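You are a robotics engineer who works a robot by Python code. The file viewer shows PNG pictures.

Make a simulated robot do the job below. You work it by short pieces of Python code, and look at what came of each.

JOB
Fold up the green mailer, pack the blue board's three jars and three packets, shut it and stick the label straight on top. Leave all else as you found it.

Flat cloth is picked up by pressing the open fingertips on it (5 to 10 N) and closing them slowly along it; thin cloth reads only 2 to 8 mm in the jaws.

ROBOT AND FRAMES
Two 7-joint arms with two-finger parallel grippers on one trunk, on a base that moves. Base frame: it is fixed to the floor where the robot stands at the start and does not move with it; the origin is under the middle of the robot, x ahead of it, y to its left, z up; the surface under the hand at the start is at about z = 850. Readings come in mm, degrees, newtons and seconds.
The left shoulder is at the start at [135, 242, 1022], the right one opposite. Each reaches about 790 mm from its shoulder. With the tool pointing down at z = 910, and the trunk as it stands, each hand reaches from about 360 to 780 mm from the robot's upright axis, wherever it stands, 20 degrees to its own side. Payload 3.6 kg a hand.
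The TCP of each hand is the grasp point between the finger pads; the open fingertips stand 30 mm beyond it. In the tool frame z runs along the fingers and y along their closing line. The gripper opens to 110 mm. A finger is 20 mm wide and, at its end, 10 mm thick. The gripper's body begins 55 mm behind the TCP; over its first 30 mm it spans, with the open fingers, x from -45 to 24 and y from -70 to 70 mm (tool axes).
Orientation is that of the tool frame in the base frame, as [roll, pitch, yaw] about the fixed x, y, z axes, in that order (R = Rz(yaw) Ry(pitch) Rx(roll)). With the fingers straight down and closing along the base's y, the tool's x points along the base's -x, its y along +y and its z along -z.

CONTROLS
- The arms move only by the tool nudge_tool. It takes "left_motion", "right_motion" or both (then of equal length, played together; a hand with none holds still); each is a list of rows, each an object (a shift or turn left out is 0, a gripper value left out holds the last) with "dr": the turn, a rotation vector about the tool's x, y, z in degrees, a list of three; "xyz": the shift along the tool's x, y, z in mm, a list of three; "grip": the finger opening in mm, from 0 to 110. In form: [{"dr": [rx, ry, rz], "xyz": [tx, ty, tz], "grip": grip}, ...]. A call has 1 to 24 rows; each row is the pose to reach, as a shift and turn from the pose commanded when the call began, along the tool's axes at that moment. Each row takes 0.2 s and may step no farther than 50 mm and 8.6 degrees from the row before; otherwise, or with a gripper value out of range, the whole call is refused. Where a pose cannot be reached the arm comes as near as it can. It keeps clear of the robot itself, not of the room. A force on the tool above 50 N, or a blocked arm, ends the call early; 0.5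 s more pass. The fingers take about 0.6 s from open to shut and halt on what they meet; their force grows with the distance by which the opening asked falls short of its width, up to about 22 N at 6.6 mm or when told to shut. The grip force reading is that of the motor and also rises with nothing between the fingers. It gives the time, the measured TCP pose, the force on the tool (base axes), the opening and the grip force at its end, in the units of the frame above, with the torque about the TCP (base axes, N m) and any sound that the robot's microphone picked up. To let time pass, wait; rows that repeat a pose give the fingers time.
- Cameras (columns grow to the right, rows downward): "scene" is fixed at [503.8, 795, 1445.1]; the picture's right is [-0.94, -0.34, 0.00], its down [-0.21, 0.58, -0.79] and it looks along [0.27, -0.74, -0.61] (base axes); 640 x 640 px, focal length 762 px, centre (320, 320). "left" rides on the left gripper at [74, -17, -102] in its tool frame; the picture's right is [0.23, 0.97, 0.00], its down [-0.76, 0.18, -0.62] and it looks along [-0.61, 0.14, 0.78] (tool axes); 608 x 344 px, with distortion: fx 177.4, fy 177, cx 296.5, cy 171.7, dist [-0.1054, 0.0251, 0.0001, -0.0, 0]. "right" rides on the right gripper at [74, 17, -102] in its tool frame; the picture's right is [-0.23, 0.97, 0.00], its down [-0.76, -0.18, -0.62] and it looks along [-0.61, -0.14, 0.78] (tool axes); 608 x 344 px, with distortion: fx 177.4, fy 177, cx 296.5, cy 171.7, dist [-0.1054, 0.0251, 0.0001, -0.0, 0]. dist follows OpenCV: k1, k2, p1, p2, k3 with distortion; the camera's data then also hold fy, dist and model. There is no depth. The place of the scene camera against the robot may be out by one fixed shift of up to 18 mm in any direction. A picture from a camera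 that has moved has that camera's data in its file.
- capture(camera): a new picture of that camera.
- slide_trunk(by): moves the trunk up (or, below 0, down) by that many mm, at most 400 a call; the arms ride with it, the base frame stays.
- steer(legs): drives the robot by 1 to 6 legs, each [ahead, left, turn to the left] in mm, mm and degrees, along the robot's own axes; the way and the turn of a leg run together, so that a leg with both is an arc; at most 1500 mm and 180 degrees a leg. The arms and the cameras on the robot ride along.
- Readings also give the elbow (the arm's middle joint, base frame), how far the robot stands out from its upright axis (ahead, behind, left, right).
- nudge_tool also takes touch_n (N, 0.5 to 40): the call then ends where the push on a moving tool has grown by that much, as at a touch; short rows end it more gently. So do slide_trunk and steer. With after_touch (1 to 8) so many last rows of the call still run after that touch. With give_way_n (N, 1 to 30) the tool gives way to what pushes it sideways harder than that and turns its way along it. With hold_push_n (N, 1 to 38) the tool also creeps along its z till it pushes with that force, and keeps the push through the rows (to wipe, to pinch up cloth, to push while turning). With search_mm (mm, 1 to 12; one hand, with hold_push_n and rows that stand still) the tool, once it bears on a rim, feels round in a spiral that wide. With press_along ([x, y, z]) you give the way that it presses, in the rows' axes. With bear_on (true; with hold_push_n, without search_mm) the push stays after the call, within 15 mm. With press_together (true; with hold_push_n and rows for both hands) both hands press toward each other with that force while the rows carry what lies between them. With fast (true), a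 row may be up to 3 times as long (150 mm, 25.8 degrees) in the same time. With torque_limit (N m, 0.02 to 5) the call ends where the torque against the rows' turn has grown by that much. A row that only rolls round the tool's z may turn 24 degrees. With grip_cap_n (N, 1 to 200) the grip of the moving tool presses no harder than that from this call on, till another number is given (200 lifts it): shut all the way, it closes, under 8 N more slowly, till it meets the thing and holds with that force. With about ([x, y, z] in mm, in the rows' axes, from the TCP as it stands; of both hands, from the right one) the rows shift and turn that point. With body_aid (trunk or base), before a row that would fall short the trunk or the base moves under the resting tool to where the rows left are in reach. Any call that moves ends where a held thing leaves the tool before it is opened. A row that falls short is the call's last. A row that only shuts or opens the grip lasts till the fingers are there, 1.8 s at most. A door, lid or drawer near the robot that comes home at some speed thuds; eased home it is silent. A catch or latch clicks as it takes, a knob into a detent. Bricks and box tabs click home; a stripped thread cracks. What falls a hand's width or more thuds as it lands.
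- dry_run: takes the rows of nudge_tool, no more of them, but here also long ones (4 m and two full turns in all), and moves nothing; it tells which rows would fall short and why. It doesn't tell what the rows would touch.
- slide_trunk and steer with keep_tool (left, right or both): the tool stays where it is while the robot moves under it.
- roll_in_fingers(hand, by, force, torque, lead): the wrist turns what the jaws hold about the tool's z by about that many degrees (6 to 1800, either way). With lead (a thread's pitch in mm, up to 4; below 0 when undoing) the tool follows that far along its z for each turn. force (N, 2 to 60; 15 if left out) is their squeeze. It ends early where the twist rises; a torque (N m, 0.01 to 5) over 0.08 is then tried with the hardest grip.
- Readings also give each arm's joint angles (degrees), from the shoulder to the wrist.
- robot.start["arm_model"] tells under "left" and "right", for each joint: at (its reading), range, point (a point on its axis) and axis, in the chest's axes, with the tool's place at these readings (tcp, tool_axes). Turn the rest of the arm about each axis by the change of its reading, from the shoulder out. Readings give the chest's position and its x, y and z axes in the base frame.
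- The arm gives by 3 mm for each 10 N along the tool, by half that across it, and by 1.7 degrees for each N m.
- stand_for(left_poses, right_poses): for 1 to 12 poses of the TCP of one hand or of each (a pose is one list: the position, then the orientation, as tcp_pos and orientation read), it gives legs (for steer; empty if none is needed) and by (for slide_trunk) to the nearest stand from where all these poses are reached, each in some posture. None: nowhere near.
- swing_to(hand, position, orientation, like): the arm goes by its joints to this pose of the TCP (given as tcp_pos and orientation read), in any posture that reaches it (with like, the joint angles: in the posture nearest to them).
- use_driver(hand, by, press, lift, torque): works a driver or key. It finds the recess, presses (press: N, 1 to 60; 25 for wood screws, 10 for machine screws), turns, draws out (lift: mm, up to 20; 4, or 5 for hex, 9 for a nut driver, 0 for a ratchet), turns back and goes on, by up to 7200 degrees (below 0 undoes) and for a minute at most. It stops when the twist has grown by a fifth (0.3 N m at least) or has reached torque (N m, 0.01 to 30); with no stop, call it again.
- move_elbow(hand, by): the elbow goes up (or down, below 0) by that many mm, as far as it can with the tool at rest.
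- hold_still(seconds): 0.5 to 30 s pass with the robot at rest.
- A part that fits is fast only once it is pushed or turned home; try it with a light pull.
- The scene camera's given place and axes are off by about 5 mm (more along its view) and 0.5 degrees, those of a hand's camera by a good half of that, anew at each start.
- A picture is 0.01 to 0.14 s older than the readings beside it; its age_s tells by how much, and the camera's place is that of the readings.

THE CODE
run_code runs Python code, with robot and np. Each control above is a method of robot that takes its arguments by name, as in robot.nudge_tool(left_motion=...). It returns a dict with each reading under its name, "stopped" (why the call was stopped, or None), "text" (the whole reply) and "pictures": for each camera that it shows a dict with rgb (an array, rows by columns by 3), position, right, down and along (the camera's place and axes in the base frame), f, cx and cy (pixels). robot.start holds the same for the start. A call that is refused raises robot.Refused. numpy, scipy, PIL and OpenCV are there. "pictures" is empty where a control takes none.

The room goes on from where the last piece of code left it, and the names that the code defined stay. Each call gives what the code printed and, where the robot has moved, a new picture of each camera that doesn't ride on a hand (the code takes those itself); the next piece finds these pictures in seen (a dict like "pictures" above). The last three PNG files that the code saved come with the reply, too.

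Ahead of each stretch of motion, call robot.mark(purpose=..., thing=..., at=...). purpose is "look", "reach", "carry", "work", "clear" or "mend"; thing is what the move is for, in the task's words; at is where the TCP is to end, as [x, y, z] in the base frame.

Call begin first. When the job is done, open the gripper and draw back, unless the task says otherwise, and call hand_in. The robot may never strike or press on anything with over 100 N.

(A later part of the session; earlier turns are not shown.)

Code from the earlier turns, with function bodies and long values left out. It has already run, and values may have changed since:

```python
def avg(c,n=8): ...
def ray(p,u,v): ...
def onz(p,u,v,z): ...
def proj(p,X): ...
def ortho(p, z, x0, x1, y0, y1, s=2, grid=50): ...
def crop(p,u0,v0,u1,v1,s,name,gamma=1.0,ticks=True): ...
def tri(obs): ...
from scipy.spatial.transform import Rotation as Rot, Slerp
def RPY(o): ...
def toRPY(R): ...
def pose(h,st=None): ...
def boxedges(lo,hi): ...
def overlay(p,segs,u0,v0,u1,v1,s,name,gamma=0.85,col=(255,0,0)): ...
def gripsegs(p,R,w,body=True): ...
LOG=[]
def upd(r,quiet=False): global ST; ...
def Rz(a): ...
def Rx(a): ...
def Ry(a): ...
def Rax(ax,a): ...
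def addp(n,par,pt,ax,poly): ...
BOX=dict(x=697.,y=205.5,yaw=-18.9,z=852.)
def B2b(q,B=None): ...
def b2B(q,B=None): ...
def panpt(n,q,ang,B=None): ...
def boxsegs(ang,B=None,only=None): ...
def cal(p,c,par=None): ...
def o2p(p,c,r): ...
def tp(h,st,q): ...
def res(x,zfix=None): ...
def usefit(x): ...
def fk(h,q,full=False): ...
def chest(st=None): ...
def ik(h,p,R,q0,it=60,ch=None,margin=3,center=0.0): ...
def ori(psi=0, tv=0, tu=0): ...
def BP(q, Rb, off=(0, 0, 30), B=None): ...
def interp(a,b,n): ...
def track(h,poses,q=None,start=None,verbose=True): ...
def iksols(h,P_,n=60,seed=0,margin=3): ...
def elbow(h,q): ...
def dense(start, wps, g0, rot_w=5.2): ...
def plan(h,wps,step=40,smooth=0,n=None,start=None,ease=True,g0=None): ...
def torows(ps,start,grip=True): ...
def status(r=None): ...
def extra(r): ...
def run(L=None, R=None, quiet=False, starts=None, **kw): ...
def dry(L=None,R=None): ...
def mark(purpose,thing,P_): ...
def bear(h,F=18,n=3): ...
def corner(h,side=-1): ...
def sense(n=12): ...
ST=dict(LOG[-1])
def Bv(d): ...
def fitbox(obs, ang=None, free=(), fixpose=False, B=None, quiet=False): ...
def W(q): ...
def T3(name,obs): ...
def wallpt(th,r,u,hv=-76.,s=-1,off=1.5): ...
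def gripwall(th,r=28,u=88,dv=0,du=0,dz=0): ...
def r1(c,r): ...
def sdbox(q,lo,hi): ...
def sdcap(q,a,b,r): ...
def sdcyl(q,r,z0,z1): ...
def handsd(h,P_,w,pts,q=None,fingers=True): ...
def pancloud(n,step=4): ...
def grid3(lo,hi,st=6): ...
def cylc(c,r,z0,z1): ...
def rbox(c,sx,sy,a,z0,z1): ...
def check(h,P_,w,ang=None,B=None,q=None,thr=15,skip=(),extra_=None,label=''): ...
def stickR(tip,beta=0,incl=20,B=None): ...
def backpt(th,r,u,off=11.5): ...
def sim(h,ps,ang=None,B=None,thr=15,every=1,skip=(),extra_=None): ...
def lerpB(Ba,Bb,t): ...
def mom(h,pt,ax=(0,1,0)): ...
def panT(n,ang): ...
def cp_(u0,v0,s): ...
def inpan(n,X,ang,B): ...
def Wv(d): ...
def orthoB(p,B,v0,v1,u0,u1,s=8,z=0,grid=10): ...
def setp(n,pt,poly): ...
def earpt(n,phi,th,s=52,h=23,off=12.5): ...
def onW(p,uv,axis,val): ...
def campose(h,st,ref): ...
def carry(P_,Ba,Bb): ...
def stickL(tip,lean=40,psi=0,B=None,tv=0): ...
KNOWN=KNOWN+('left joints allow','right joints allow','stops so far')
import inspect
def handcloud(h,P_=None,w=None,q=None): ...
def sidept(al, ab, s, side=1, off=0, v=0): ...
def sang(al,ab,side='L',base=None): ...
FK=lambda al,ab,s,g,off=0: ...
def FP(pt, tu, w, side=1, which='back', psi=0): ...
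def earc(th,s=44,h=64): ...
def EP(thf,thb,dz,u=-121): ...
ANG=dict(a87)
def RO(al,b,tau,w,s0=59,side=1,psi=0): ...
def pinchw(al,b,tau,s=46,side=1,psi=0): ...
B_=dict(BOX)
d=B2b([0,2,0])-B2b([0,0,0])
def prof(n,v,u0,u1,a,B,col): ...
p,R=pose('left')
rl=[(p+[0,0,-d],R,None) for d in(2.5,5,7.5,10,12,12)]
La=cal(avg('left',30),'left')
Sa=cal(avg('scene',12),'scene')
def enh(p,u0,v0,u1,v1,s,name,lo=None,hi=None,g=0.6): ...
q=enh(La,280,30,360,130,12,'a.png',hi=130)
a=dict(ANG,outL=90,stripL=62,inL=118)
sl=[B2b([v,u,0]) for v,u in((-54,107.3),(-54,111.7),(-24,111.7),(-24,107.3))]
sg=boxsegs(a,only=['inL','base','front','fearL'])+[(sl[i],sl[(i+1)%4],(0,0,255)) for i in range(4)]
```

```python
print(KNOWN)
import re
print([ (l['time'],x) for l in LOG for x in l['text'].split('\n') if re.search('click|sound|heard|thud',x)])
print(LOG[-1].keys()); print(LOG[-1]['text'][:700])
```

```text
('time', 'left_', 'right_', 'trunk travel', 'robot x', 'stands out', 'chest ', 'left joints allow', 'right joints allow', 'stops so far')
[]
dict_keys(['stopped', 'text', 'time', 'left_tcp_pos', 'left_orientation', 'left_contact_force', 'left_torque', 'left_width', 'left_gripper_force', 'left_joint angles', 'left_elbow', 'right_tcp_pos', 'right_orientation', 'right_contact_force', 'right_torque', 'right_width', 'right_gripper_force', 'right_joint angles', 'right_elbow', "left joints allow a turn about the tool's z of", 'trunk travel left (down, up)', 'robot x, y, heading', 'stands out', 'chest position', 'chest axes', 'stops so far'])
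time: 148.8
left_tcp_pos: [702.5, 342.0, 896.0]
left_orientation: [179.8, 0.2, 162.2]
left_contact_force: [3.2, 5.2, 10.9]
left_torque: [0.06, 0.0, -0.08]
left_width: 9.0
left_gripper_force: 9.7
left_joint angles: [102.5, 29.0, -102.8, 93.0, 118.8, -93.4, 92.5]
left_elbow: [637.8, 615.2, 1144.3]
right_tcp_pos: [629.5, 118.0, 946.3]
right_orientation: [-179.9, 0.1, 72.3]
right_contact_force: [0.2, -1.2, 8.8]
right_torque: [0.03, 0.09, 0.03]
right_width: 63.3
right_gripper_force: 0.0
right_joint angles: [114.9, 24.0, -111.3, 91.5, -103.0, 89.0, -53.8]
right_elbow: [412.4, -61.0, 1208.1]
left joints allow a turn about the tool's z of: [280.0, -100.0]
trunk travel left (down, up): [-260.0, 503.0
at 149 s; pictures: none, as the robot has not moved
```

```python
p,R=pose('left'); U=Bv([0,1,0])
print(U)
rl=[(p+U*1.5,R,3),(p+U*2.5,R,3)]+[(p+U*2.5+[0,0,-d],R,3) for d in(3,6,9,12,14,14)]
mark('work','green mailer, left inner wall',rl[-1])
r=run(L=rl,touch_n=34)
La=cal(avg('left',6),'left'); Sa=cal(avg('scene',12),'scene')
crop(La,260,30,370,210,6,'b.png',0.6); crop(Sa,325,455,360,495,22,'c.png',0.6)
```

```text
[0.3  0.95 0.  ]
t 150.6
left  tip[  0.9 114.3   8.3] z_ax[ 0.01  0.   -1.  ] y_ax[0. 1. 0.] F[-1.   1.7 21.5] T[ 0.08  0.01 -0.09] w=8.7 gf=22.0 q=[ 102   29 -103   93  117  -92   92]
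right tip[  -1.  -123.1   63.7] z_ax[ 0.  0. -1.] y_ax[1. 0. 0.] F[ 3.9 -0.6  8.6] T[0.   0.05 0.03] w=63.7 gf=0.1 q=[ 115   24 -111   91 -103   89  -54]
at 151 s; pictures: scene, b.png, c.png
```

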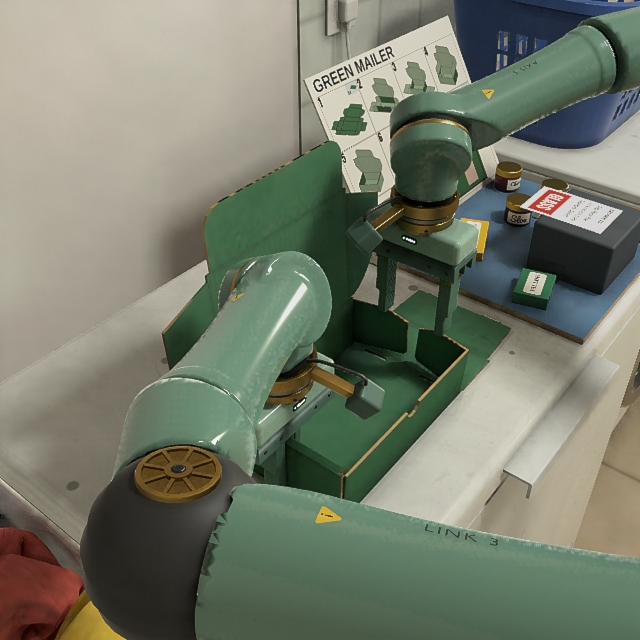

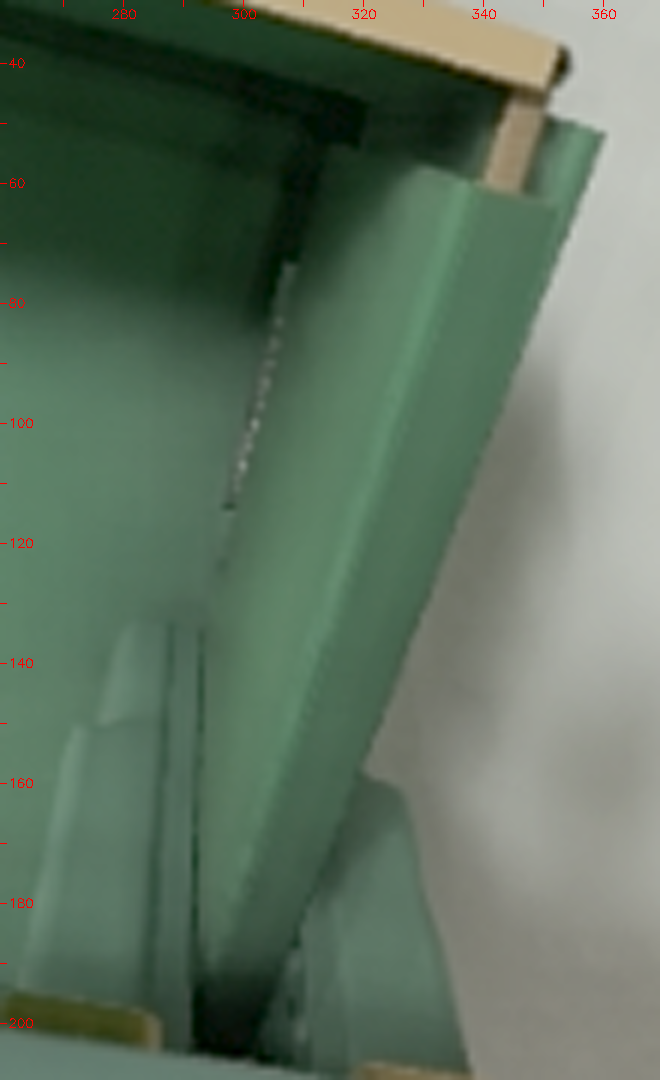

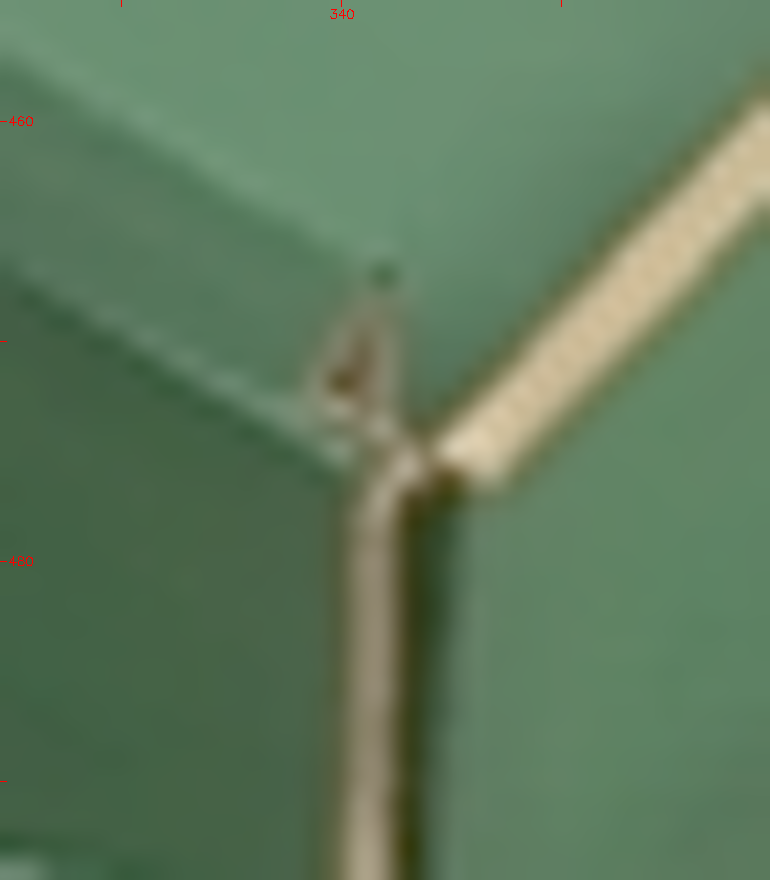

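```python
p,R=pose('left')
rl=[(p+[0,0,6],R,3),(p+[0,0,9],R,12),(p+[0,0,14],R,17),(p+[0,0,18],R,17)]
mark('work','green mailer, left inner wall',rl[-1])
r=run(L=rl)
La=cal(avg('left',16),'left'); Sa=cal(avg('scene',12),'scene')
enh(La,270,30,360,200,7,'b.png',hi=150); crop(Sa,325,455,360,495,22,'c.png',0.6)
```

```text
t 151.7
left  tip[ -1.1 113.1  14.2] z_ax[-0. -0. -1.] y_ax[ 0.  1. -0.] F[ 0.1 -1.3 -0.2] T[-0.01  0.01  0.  ] w=17.8 gf=0.3 q=[ 102   29 -103   93  119  -93   92]
right tip[  -0.9 -123.2   63.5] z_ax[-0. -0. -1.] y_ax[ 1.  0. -0.] F[ 0.5 -1.2  8. ] T[ 0.01 -0.01  0.01] w=63.8 gf=0.0 q=[ 115   24 -111   92 -103   89  -54]
at 152 s; pictures: scene, b.png, c.png
```

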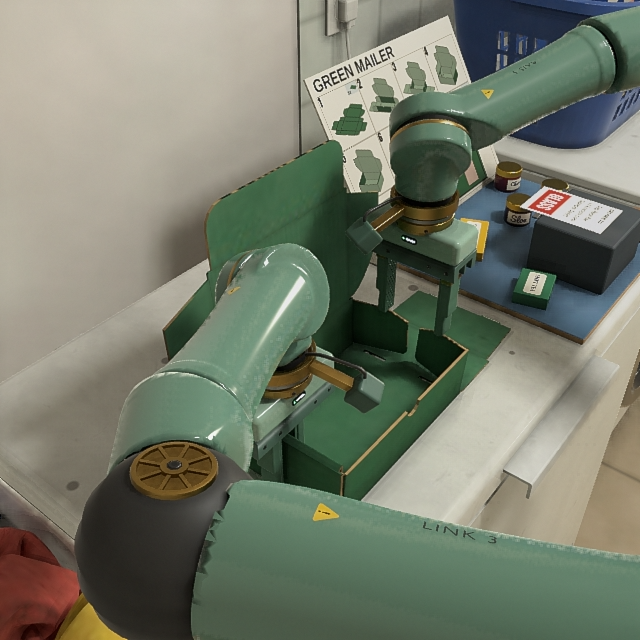

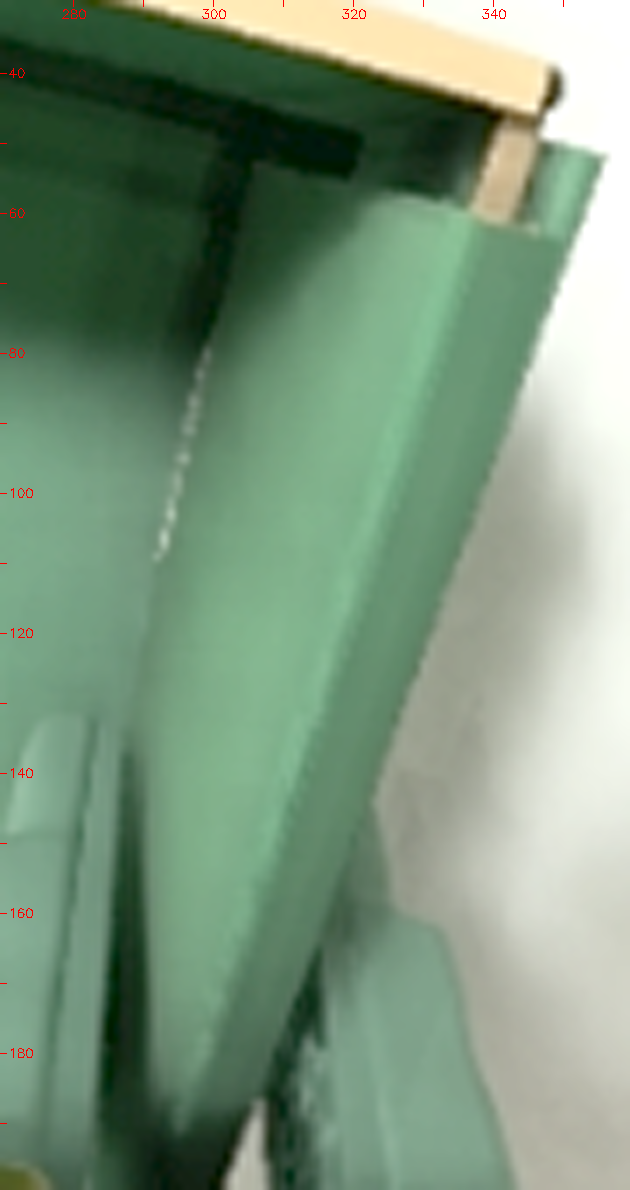

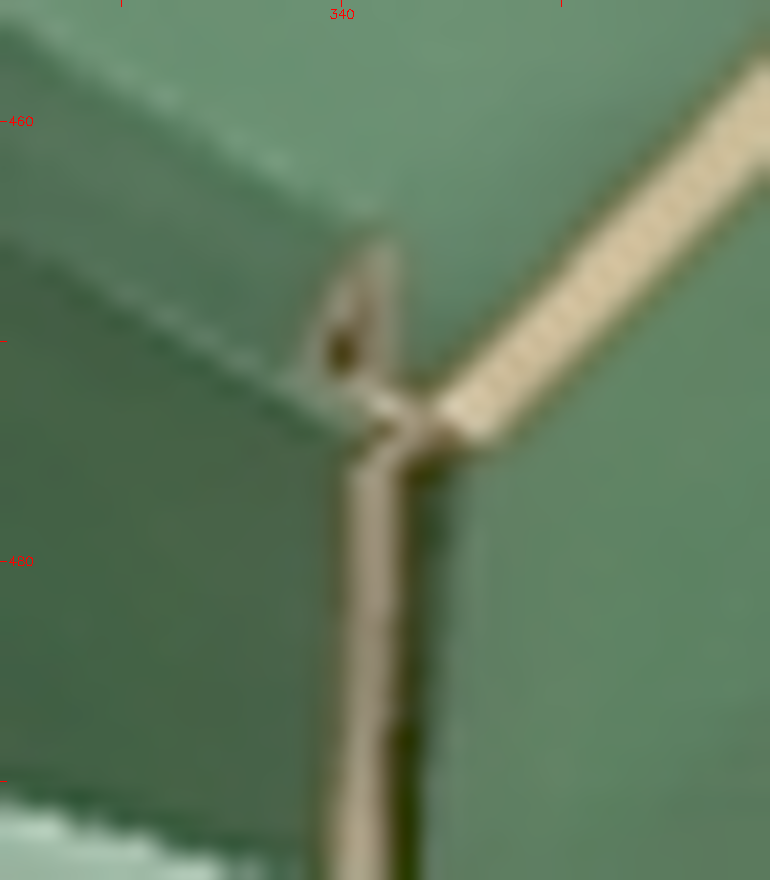

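```python
wl=[(*BP([3,113.3,15.5],ori(0,-15,0)),17),(*BP([7,113.5,17],ori(0,-31,0)),17)]
rl=plan('left',wl,n=6,smooth=0)
a=dict(ANG,outL=90,stripL=62,inL=118)
sim('left',rl+[(*BP([7,113.5,7],ori(0,-31,0)),9)],a,thr=14,skip=('inL','outL','fearL','bearL'),extra_={'R':handcloud('right')})
r=dry(L=rl+[(*BP([7,113.5,0],ori(0,-31,0)),9)])
```

```text
l0 e=0 stripL/fing:4 base/fing:14
l1 e=0 stripL/fing:4 base/fing:13
l2 e=0 stripL/fing:4 stripL/brack:12 base/fing:13
l3 e=0 stripL/fing:4 stripL/brack:8 base/fing:12
l4 e=0 stripL/brack:4 stripL/fing:4 base/fing:12 stripL/body:12
l5 e=0 stripL/brack:3 stripL/fing:4 stripL/body:10 base/fing:12
l6 e=0 stripL/brack:-2 stripL/body:0 stripL/fing:0 base/fing:2 table/fing:6
DRY: every row is in reach
at 152 s; pictures: scene
```

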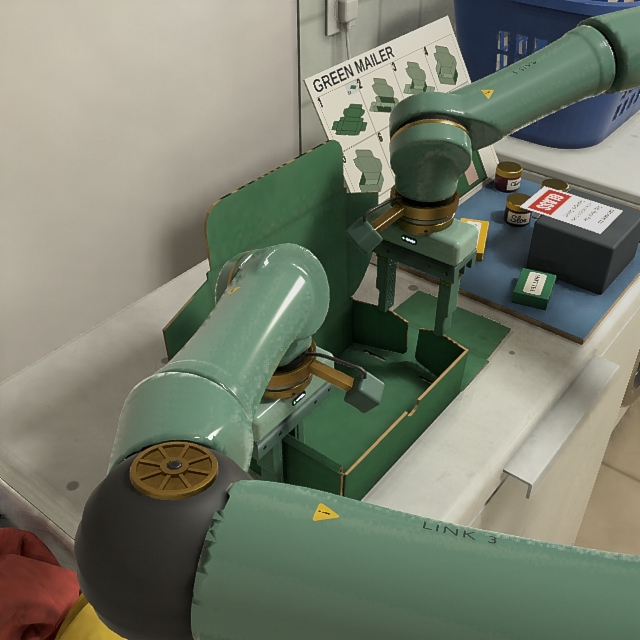

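```python
wl=[(*BP([3,113.3,16.5],ori(0,-17,0)),17),(*BP([7,113.5,20],ori(0,-34,0)),17)]
rl=plan('left',wl,n=6,smooth=0); rl=[(w[0],w[1],17) for w in rl]
rl+=[(*BP([7,113.7,19],ori(0,-34,0)),9),(*BP([7,113.7,18],ori(0,-34,0)),5),(*BP([7,113.7,17],ori(0,-34,0)),5)]
mark('work','green mailer, left inner wall',BP([7,113.7,10],ori(0,-34,0)))
r=run(L=rl)
if not r['stopped'] and np.linalg.norm(ST['left_contact_force'])<15:
    p,R=pose('left'); rl=[(p+[0,0,-d],R,None) for d in(3,6,9,12,15,18,18)]
    r=run(L=rl,touch_n=34)
La=cal(avg('left',8),'left'); Sa=cal(avg('scene',12),'scene')
crop(La,0,0,608,344,2,'b.png',0.7); crop(Sa,240,380,420,540,6,'c.png',0.6)
```

```text
t 154.0
left  tip[  9.3 115.7  19.4] z_ax[ 0.56 -0.   -0.83] y_ax[ 0.  1. -0.] F[-0.4  1.9  4.8] T[-0.05  0.17 -0.24] w=9.2 gf=11.6 q=[ 101   36 -109  120   72  -88  122]
right tip[  -0.7 -123.8   64.9] z_ax[-0. -0. -1.] y_ax[ 1.  0. -0.] F[ 0.5 -0.3  8.9] T[ 0.03  0.03 -0.01] w=63.7 gf=0.1 q=[ 115   24 -111   92 -103   89  -54]
t 155.8
left  tip[  7.8 115.5   9.6] z_ax[ 0.55  0.   -0.83] y_ax[-0.  1.  0.] F[-0.3  3.8 27.9] T[ 0.14  0.78 -0.08] w=9.4 gf=14.1 q=[ 100   36 -109  119   71  -88  122]
right tip[  -0.8 -122.8   64.3] z_ax[-0. -0. -1.] y_ax[ 1.  0. -0.] F[ 3.8 -0.   8.5] T[-0.    0.11  0.  ] w=63.7 gf=0.0 q=[ 115   24 -111   91 -103   89  -54]
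at 156 s; pictures: scene, b.png, c.png
```

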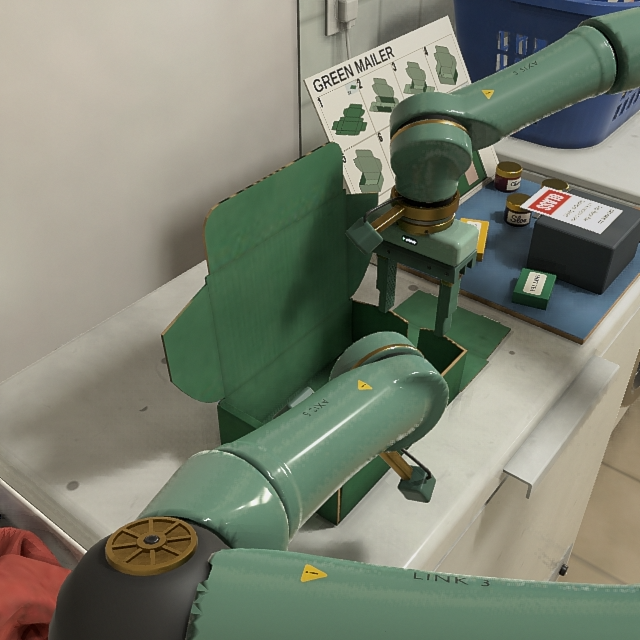

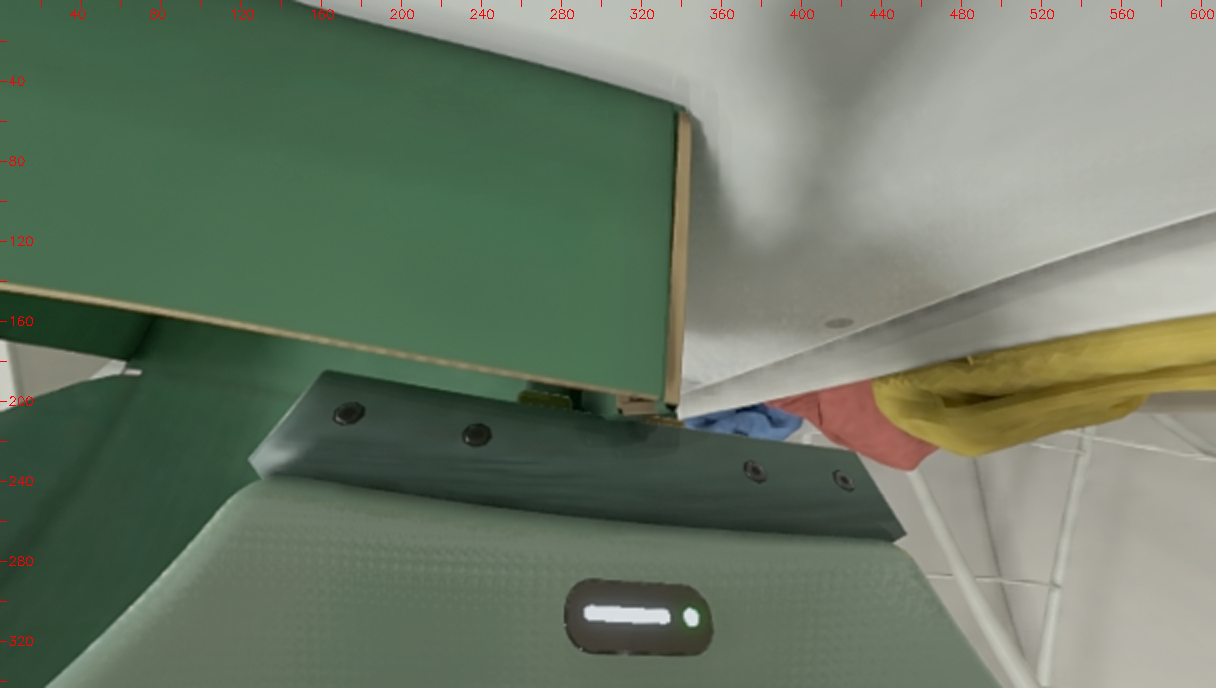

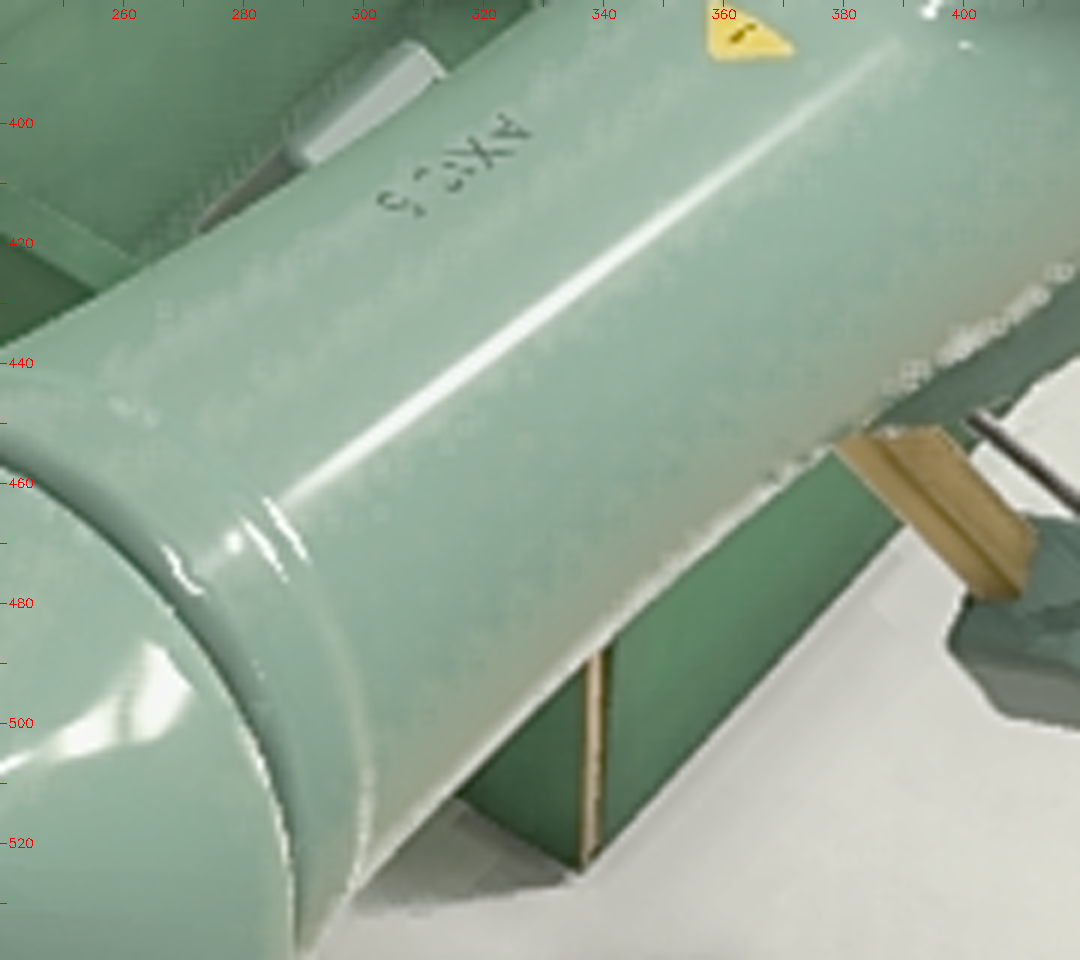

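```python
La=cal(avg('left',24),'left'); Sa=cal(avg('scene',12),'scene')
enh(La,285,180,355,225,15,'a.png',hi=170)
crop(Sa,200,385,290,460,11,'c.png',0.6)
print(b2B(La['position']))
```

```text
[-127.97   98.68   78.47]
at 156 s; pictures: a.png, c.png
```

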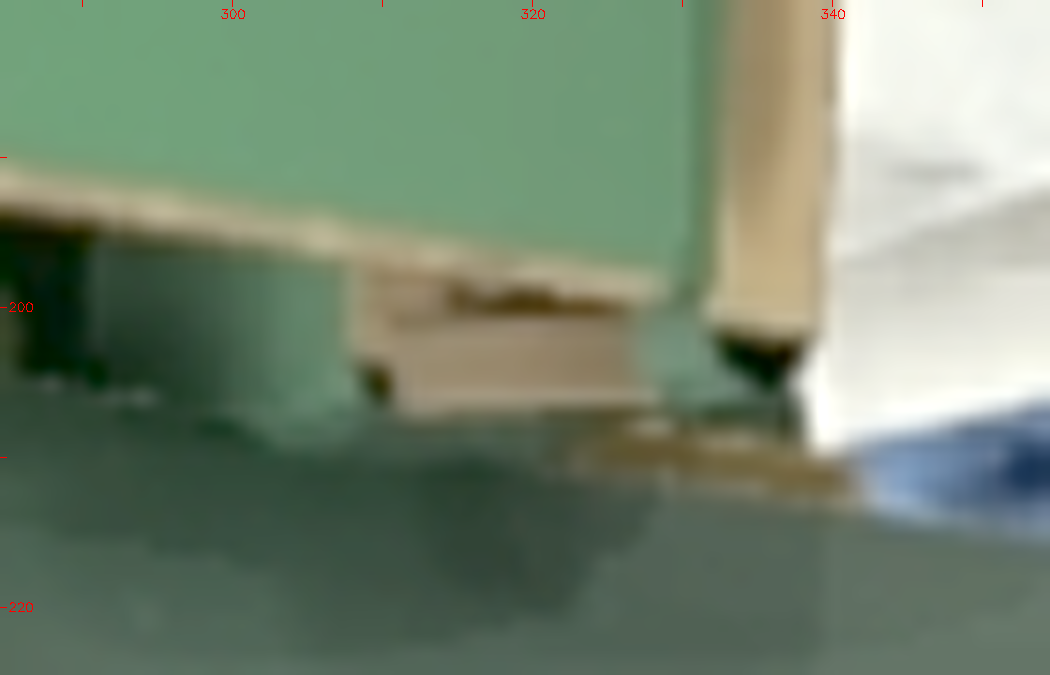

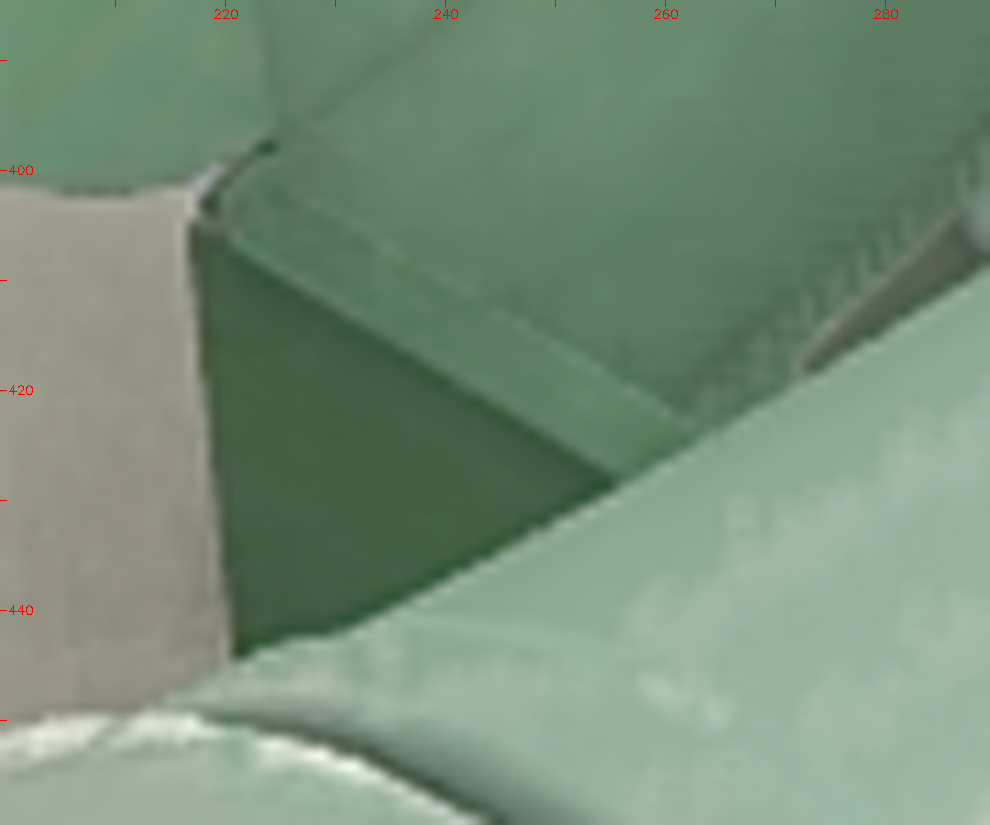

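```python
p,R=pose('left'); rl=[(p+[0,0,-d],R,None) for d in(1.5,3,4.5,6,7,7,7)]
mark('work','green mailer, left inner wall',p+[0,0,-1.5])
r=run(L=rl,touch_n=17,grip_cap_n=9)
La=cal(avg('left',16),'left')
enh(La,285,180,355,225,15,'a.png',hi=170)
```

```text
t 157.6
left  tip[  5.9 115.3   7.6] z_ax[ 0.54  0.   -0.84] y_ax[-0.  1.  0.] F[ 0.1  7.3 38.4] T[ 0.04  1.56 -0.04] w=9.5 gf=9.4 q=[ 100   35 -109  118   72  -88  120]
right tip[  -1.4 -123.    63.4] z_ax[-0. -0. -1.] y_ax[ 1. -0. -0.] F[ 3.1 -1.1  7. ] T[-0.02  0.08 -0.03] w=63.7 gf=0.1 q=[ 115   24 -111   91 -103   89  -54]
at 158 s; pictures: scene, a.png
```

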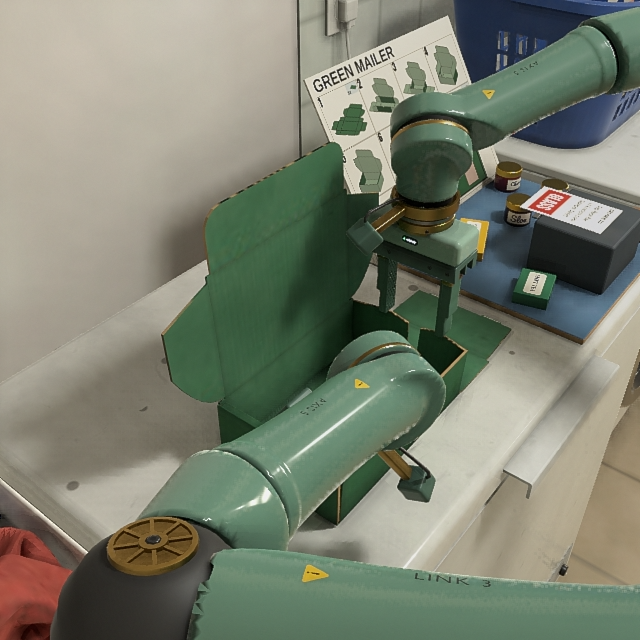

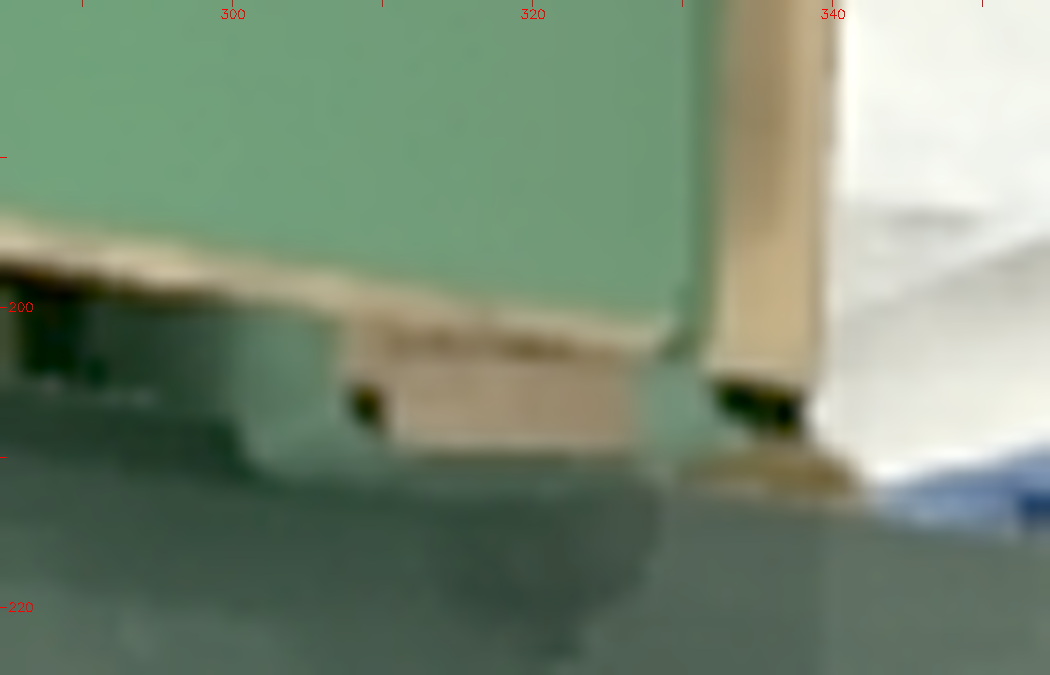

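```python
La=cal(avg('left',30),'left'); Sa=cal(avg('scene',12),'scene'); Ra=cal(avg('right',8),'right')
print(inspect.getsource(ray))
def onv(p,uv,v):
    o=b2B(p['position']); d=Rz(-BOX['yaw'])@ray(p,*uv) if ray.__code__.co_argcount==3 else Rz(-BOX['yaw'])@ray(p,uv)
    return (o+d*(v-o[0])/d[0]).round(2)
c=cp_(285,180,15)
for n,uv,v in(('strip top in',c(385,447),-71),('strip top out',c(632,450),-71),('strip bot in',c(385,350),-71),('outer top in',c(705,372),-75.7),('outer top out',c(815,385),-75.7),
  ('front top outer edge',c(100,235),-78.3),('front top outer edge',c(660,325),-78.3),('front top inner edge',c(100,268),-76),('inner wall cut in',c(335,350),-71),('inner top',c(345,388),-71),('outer bot',(341.5,55),-75.7),('front bot',(300,44),-75.7)):
    print(n,onv(La,uv,v))
crop(La,280,30,370,225,6,'a.png',0.8)
overlay(Sa,boxsegs(dict(ANG,outL=90,stripL=85,inL=95),only=['outL','stripL','front','fearR','bearR','inR','back']),200,270,530,540,4,'c.png',0.7)
```

```text
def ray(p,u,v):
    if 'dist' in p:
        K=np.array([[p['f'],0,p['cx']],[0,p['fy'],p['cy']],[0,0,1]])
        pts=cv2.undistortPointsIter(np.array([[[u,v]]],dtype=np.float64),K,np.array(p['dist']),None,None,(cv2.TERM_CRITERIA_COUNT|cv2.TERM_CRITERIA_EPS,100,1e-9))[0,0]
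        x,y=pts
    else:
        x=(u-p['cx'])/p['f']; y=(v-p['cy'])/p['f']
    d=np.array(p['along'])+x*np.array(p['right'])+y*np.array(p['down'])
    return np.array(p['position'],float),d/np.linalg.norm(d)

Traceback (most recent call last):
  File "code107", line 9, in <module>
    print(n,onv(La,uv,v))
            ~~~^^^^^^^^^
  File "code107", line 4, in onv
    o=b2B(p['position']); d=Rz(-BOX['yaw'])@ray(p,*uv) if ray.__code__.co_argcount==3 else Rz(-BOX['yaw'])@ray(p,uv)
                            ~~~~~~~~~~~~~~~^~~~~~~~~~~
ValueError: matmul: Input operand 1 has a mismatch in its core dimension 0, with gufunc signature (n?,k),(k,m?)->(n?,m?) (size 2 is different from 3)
at 158 s; pictures: none, as the robot has not moved
```

```python
def onv(p,uv,v):
    o,d=ray(p,*uv); o=b2B(o); d=Rz(-BOX['yaw'])@d
    return (o+d*(v-o[0])/d[0]).round(2)
c=cp_(285,180,15)
for n,uv,v in(('strip top in',c(385,447),-71),('strip top out',c(632,450),-71),('strip bot in',c(385,350),-71),('outer top in',c(705,372),-75.7),('outer top out',c(815,385),-75.7),
  ('front top outer edge',c(100,235),-78.3),('front top outer edge',c(660,325),-78.3),('front top inner edge',c(100,268),-76),('inner wall cut in',c(335,350),-71),('inner top',c(345,388),-71),('outer bot',(341.5,55),-75.7),('front bot',(300,44),-75.7)):
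    print(n,onv(La,uv,v))
crop(La,280,30,370,225,6,'a.png',0.8)
overlay(Sa,boxsegs(dict(ANG,outL=90,stripL=85,inL=95),only=['outL','stripL','front','fearR','bearR','inR','back']),200,270,530,540,4,'c.png',0.7)
```

```text
strip top in [-71.   112.34  69.78]
strip top out [-71.   117.89  69.08]
strip bot in [-71.   112.13  67.7 ]
outer top in [-75.7  117.63  68.05]
outer top out [-75.7  120.04  67.98]
front top outer edge [-78.3  104.6   67.74]
front top outer edge [-78.3  115.64  67.78]
front top inner edge [-76.   105.01  67.9 ]
inner wall cut in [-71.   111.03  67.87]
inner top [-71.   111.33  68.65]
outer bot [-75.7  119.45  -0.1 ]
front bot [-75.7  100.01   0.49]
at 158 s; pictures: a.png, c.png
```

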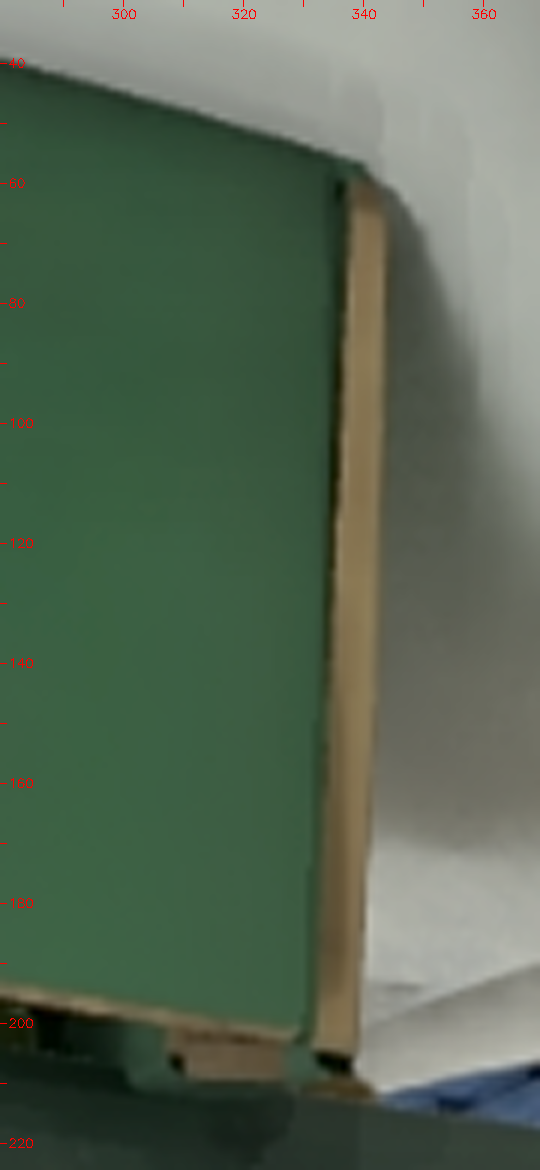

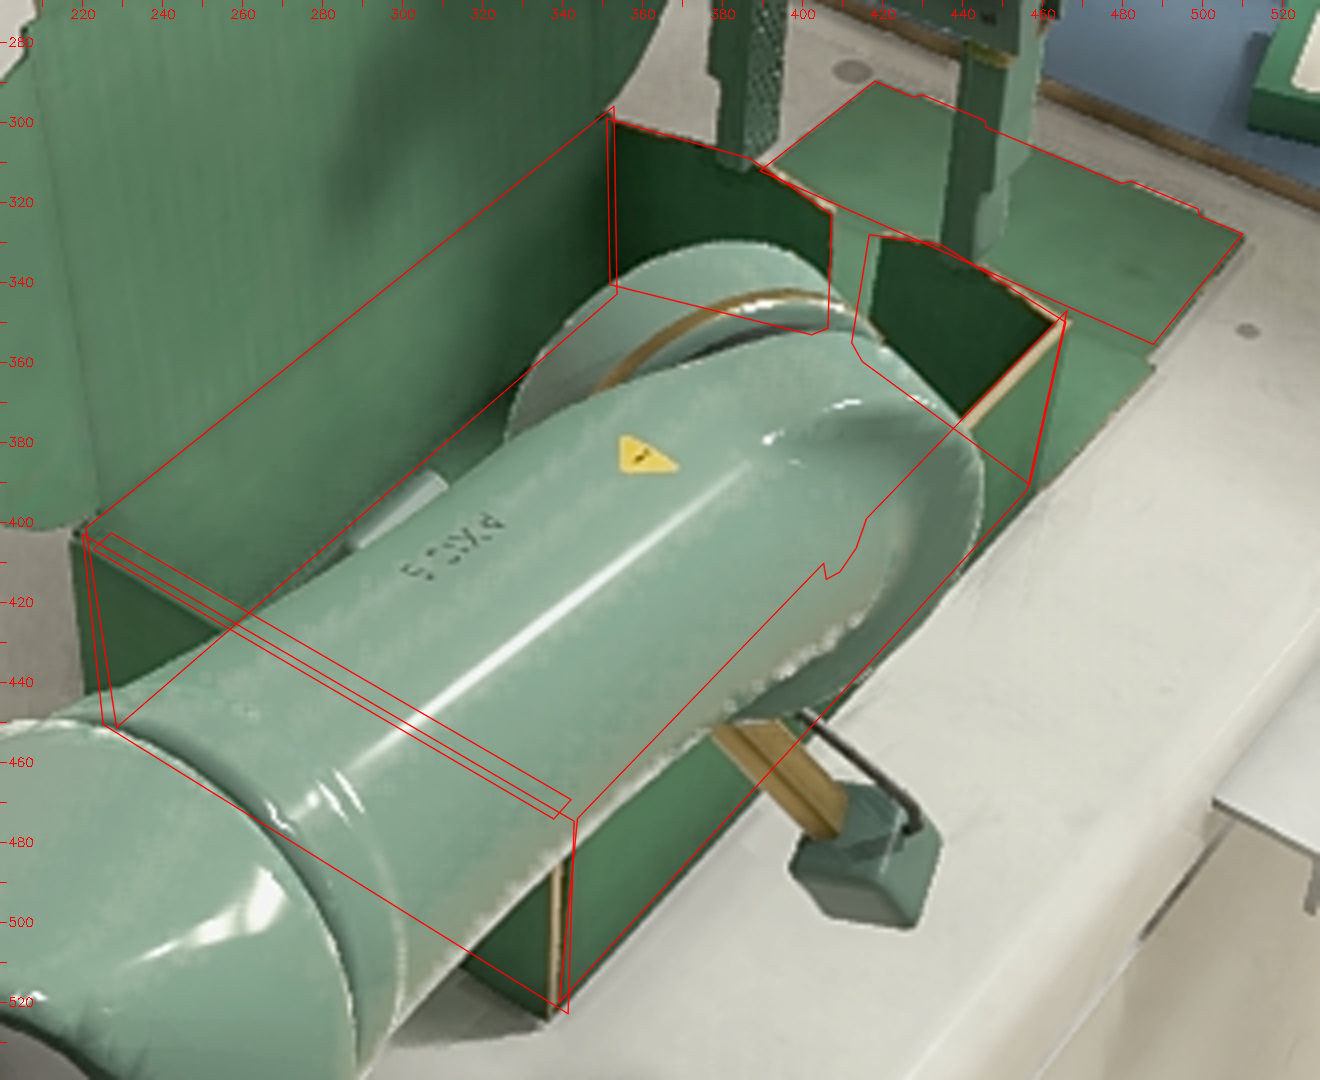

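```python
Ra=cal(avg('right',16),'right')
overlay(Ra,boxsegs(dict(ANG,front=87,back=87),only=['fearR','bearR','front','back','base']),190,70,420,170,5,'a.png',0.6)
crop(Ra,190,70,420,170,5,'b.png',0.6)
crop(Sa,340,280,480,400,8,'c.png',0.6)
```

```text
at 158 s; pictures: a.png, b.png, c.png
```

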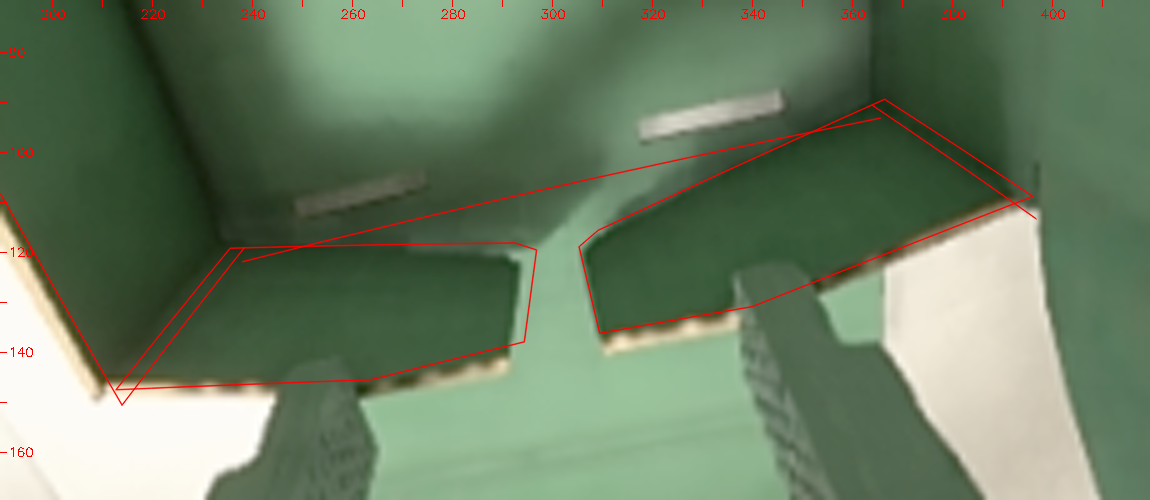

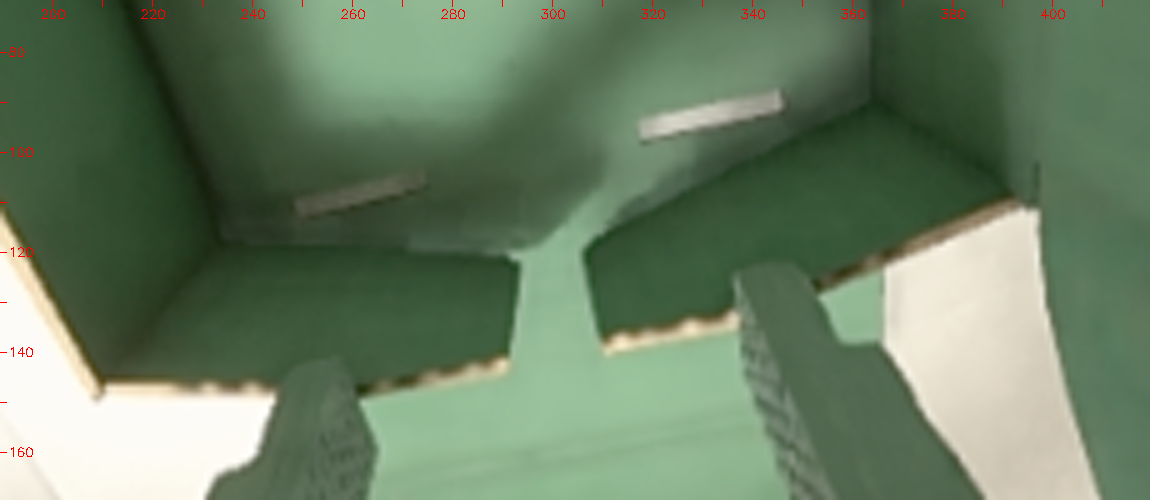

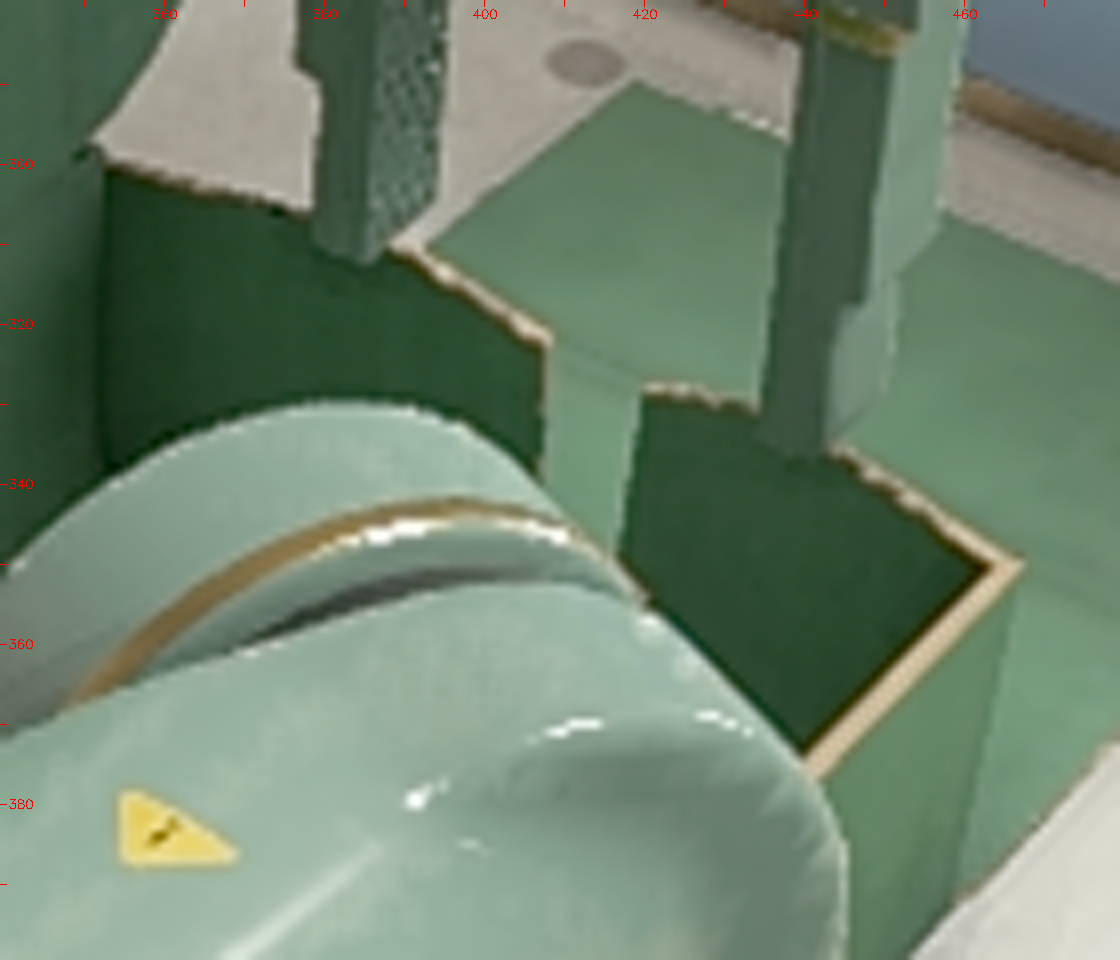

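```python
p,R=pose('left'); c0=B2b([-58,113.5,69]); Vx=Bv([1,0,0]); U=Bv([0,1,0])
def rotabout(P_,c,ax,deg):
    Q=Rot.from_rotvec(np.radians(deg)*np.array(ax)).as_matrix(); return c+Q@(P_[0]-c),Q@P_[1]
rl=[]
for d,g in((1.5,5),(4,12),(7,19),(10,27),(10,27),(10,27)):
    q=rotabout((p,R),c0,Vx,d); rl.append((q[0]+U*0.1*d,q[1],g))
print([(b2B(w[0]+30*w[1][:,2]).round(1).tolist()) for w in rl])
pr,Rr=pose('right')
rr=[(pr+[0,0,-d],Rr,g) for d,g in((2,64.3),(3,59.3),(3,59.3),(3,59.3),(3,59.3),(3,59.3))]
check('left',rl[-1],30,dict(ANG,outL=90,stripL=90,inL=90),q=np.array(ST['left_joint angles']),thr=12,extra_={'R':handcloud('right')})
r=dry(L=rl)
if 'every row' in r['text']:
    mark('work','green mailer, left inner wall',rl[-1])
    r=run(L=rl,R=rr)
    La=cal(avg('left',16),'left')
    enh(La,270,180,360,235,12,'a.png',hi=170)
```

```text
[[5.9, 117.1, 7.7], [5.9, 120.0, 7.9], [5.9, 123.5, 8.3], [5.9, 126.9, 8.9], [5.9, 126.9, 8.9], [5.9, 126.9, 8.9]]
 inL/fing:-1 base/fing:0 inL/body:0 outL/body:1 outL/fing:1 stripL/body:1 fearL/body:3 fearL/fing:4 table/fing:4 front/body:6 inL/brack:6 stripL/brack:6 fearL/brack:8 stripL/fing:8 bearL/fing:10 outL/brack:10
DRY: every row is in reach
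t 158.9
left  tip[  5.5 122.1   8.7] z_ax[ 0.54  0.12 -0.83] y_ax[0.01 0.99 0.15] F[ 0.7  1.9 36.3] T[-0.78  1.36 -0.41] w=27.9 gf=1.9 q=[ 102   31 -111  116   77  -96  122]
right tip[  -1.4 -123.2   62.7] z_ax[ 0.  0. -1.] y_ax[ 1. -0. -0.] F[2.6 0.7 9.5] T[ 0.04  0.11 -0.01] w=59.6 gf=0.1 q=[ 115   24 -111   92 -103   89  -54]
at 159 s; pictures: scene, a.png
```

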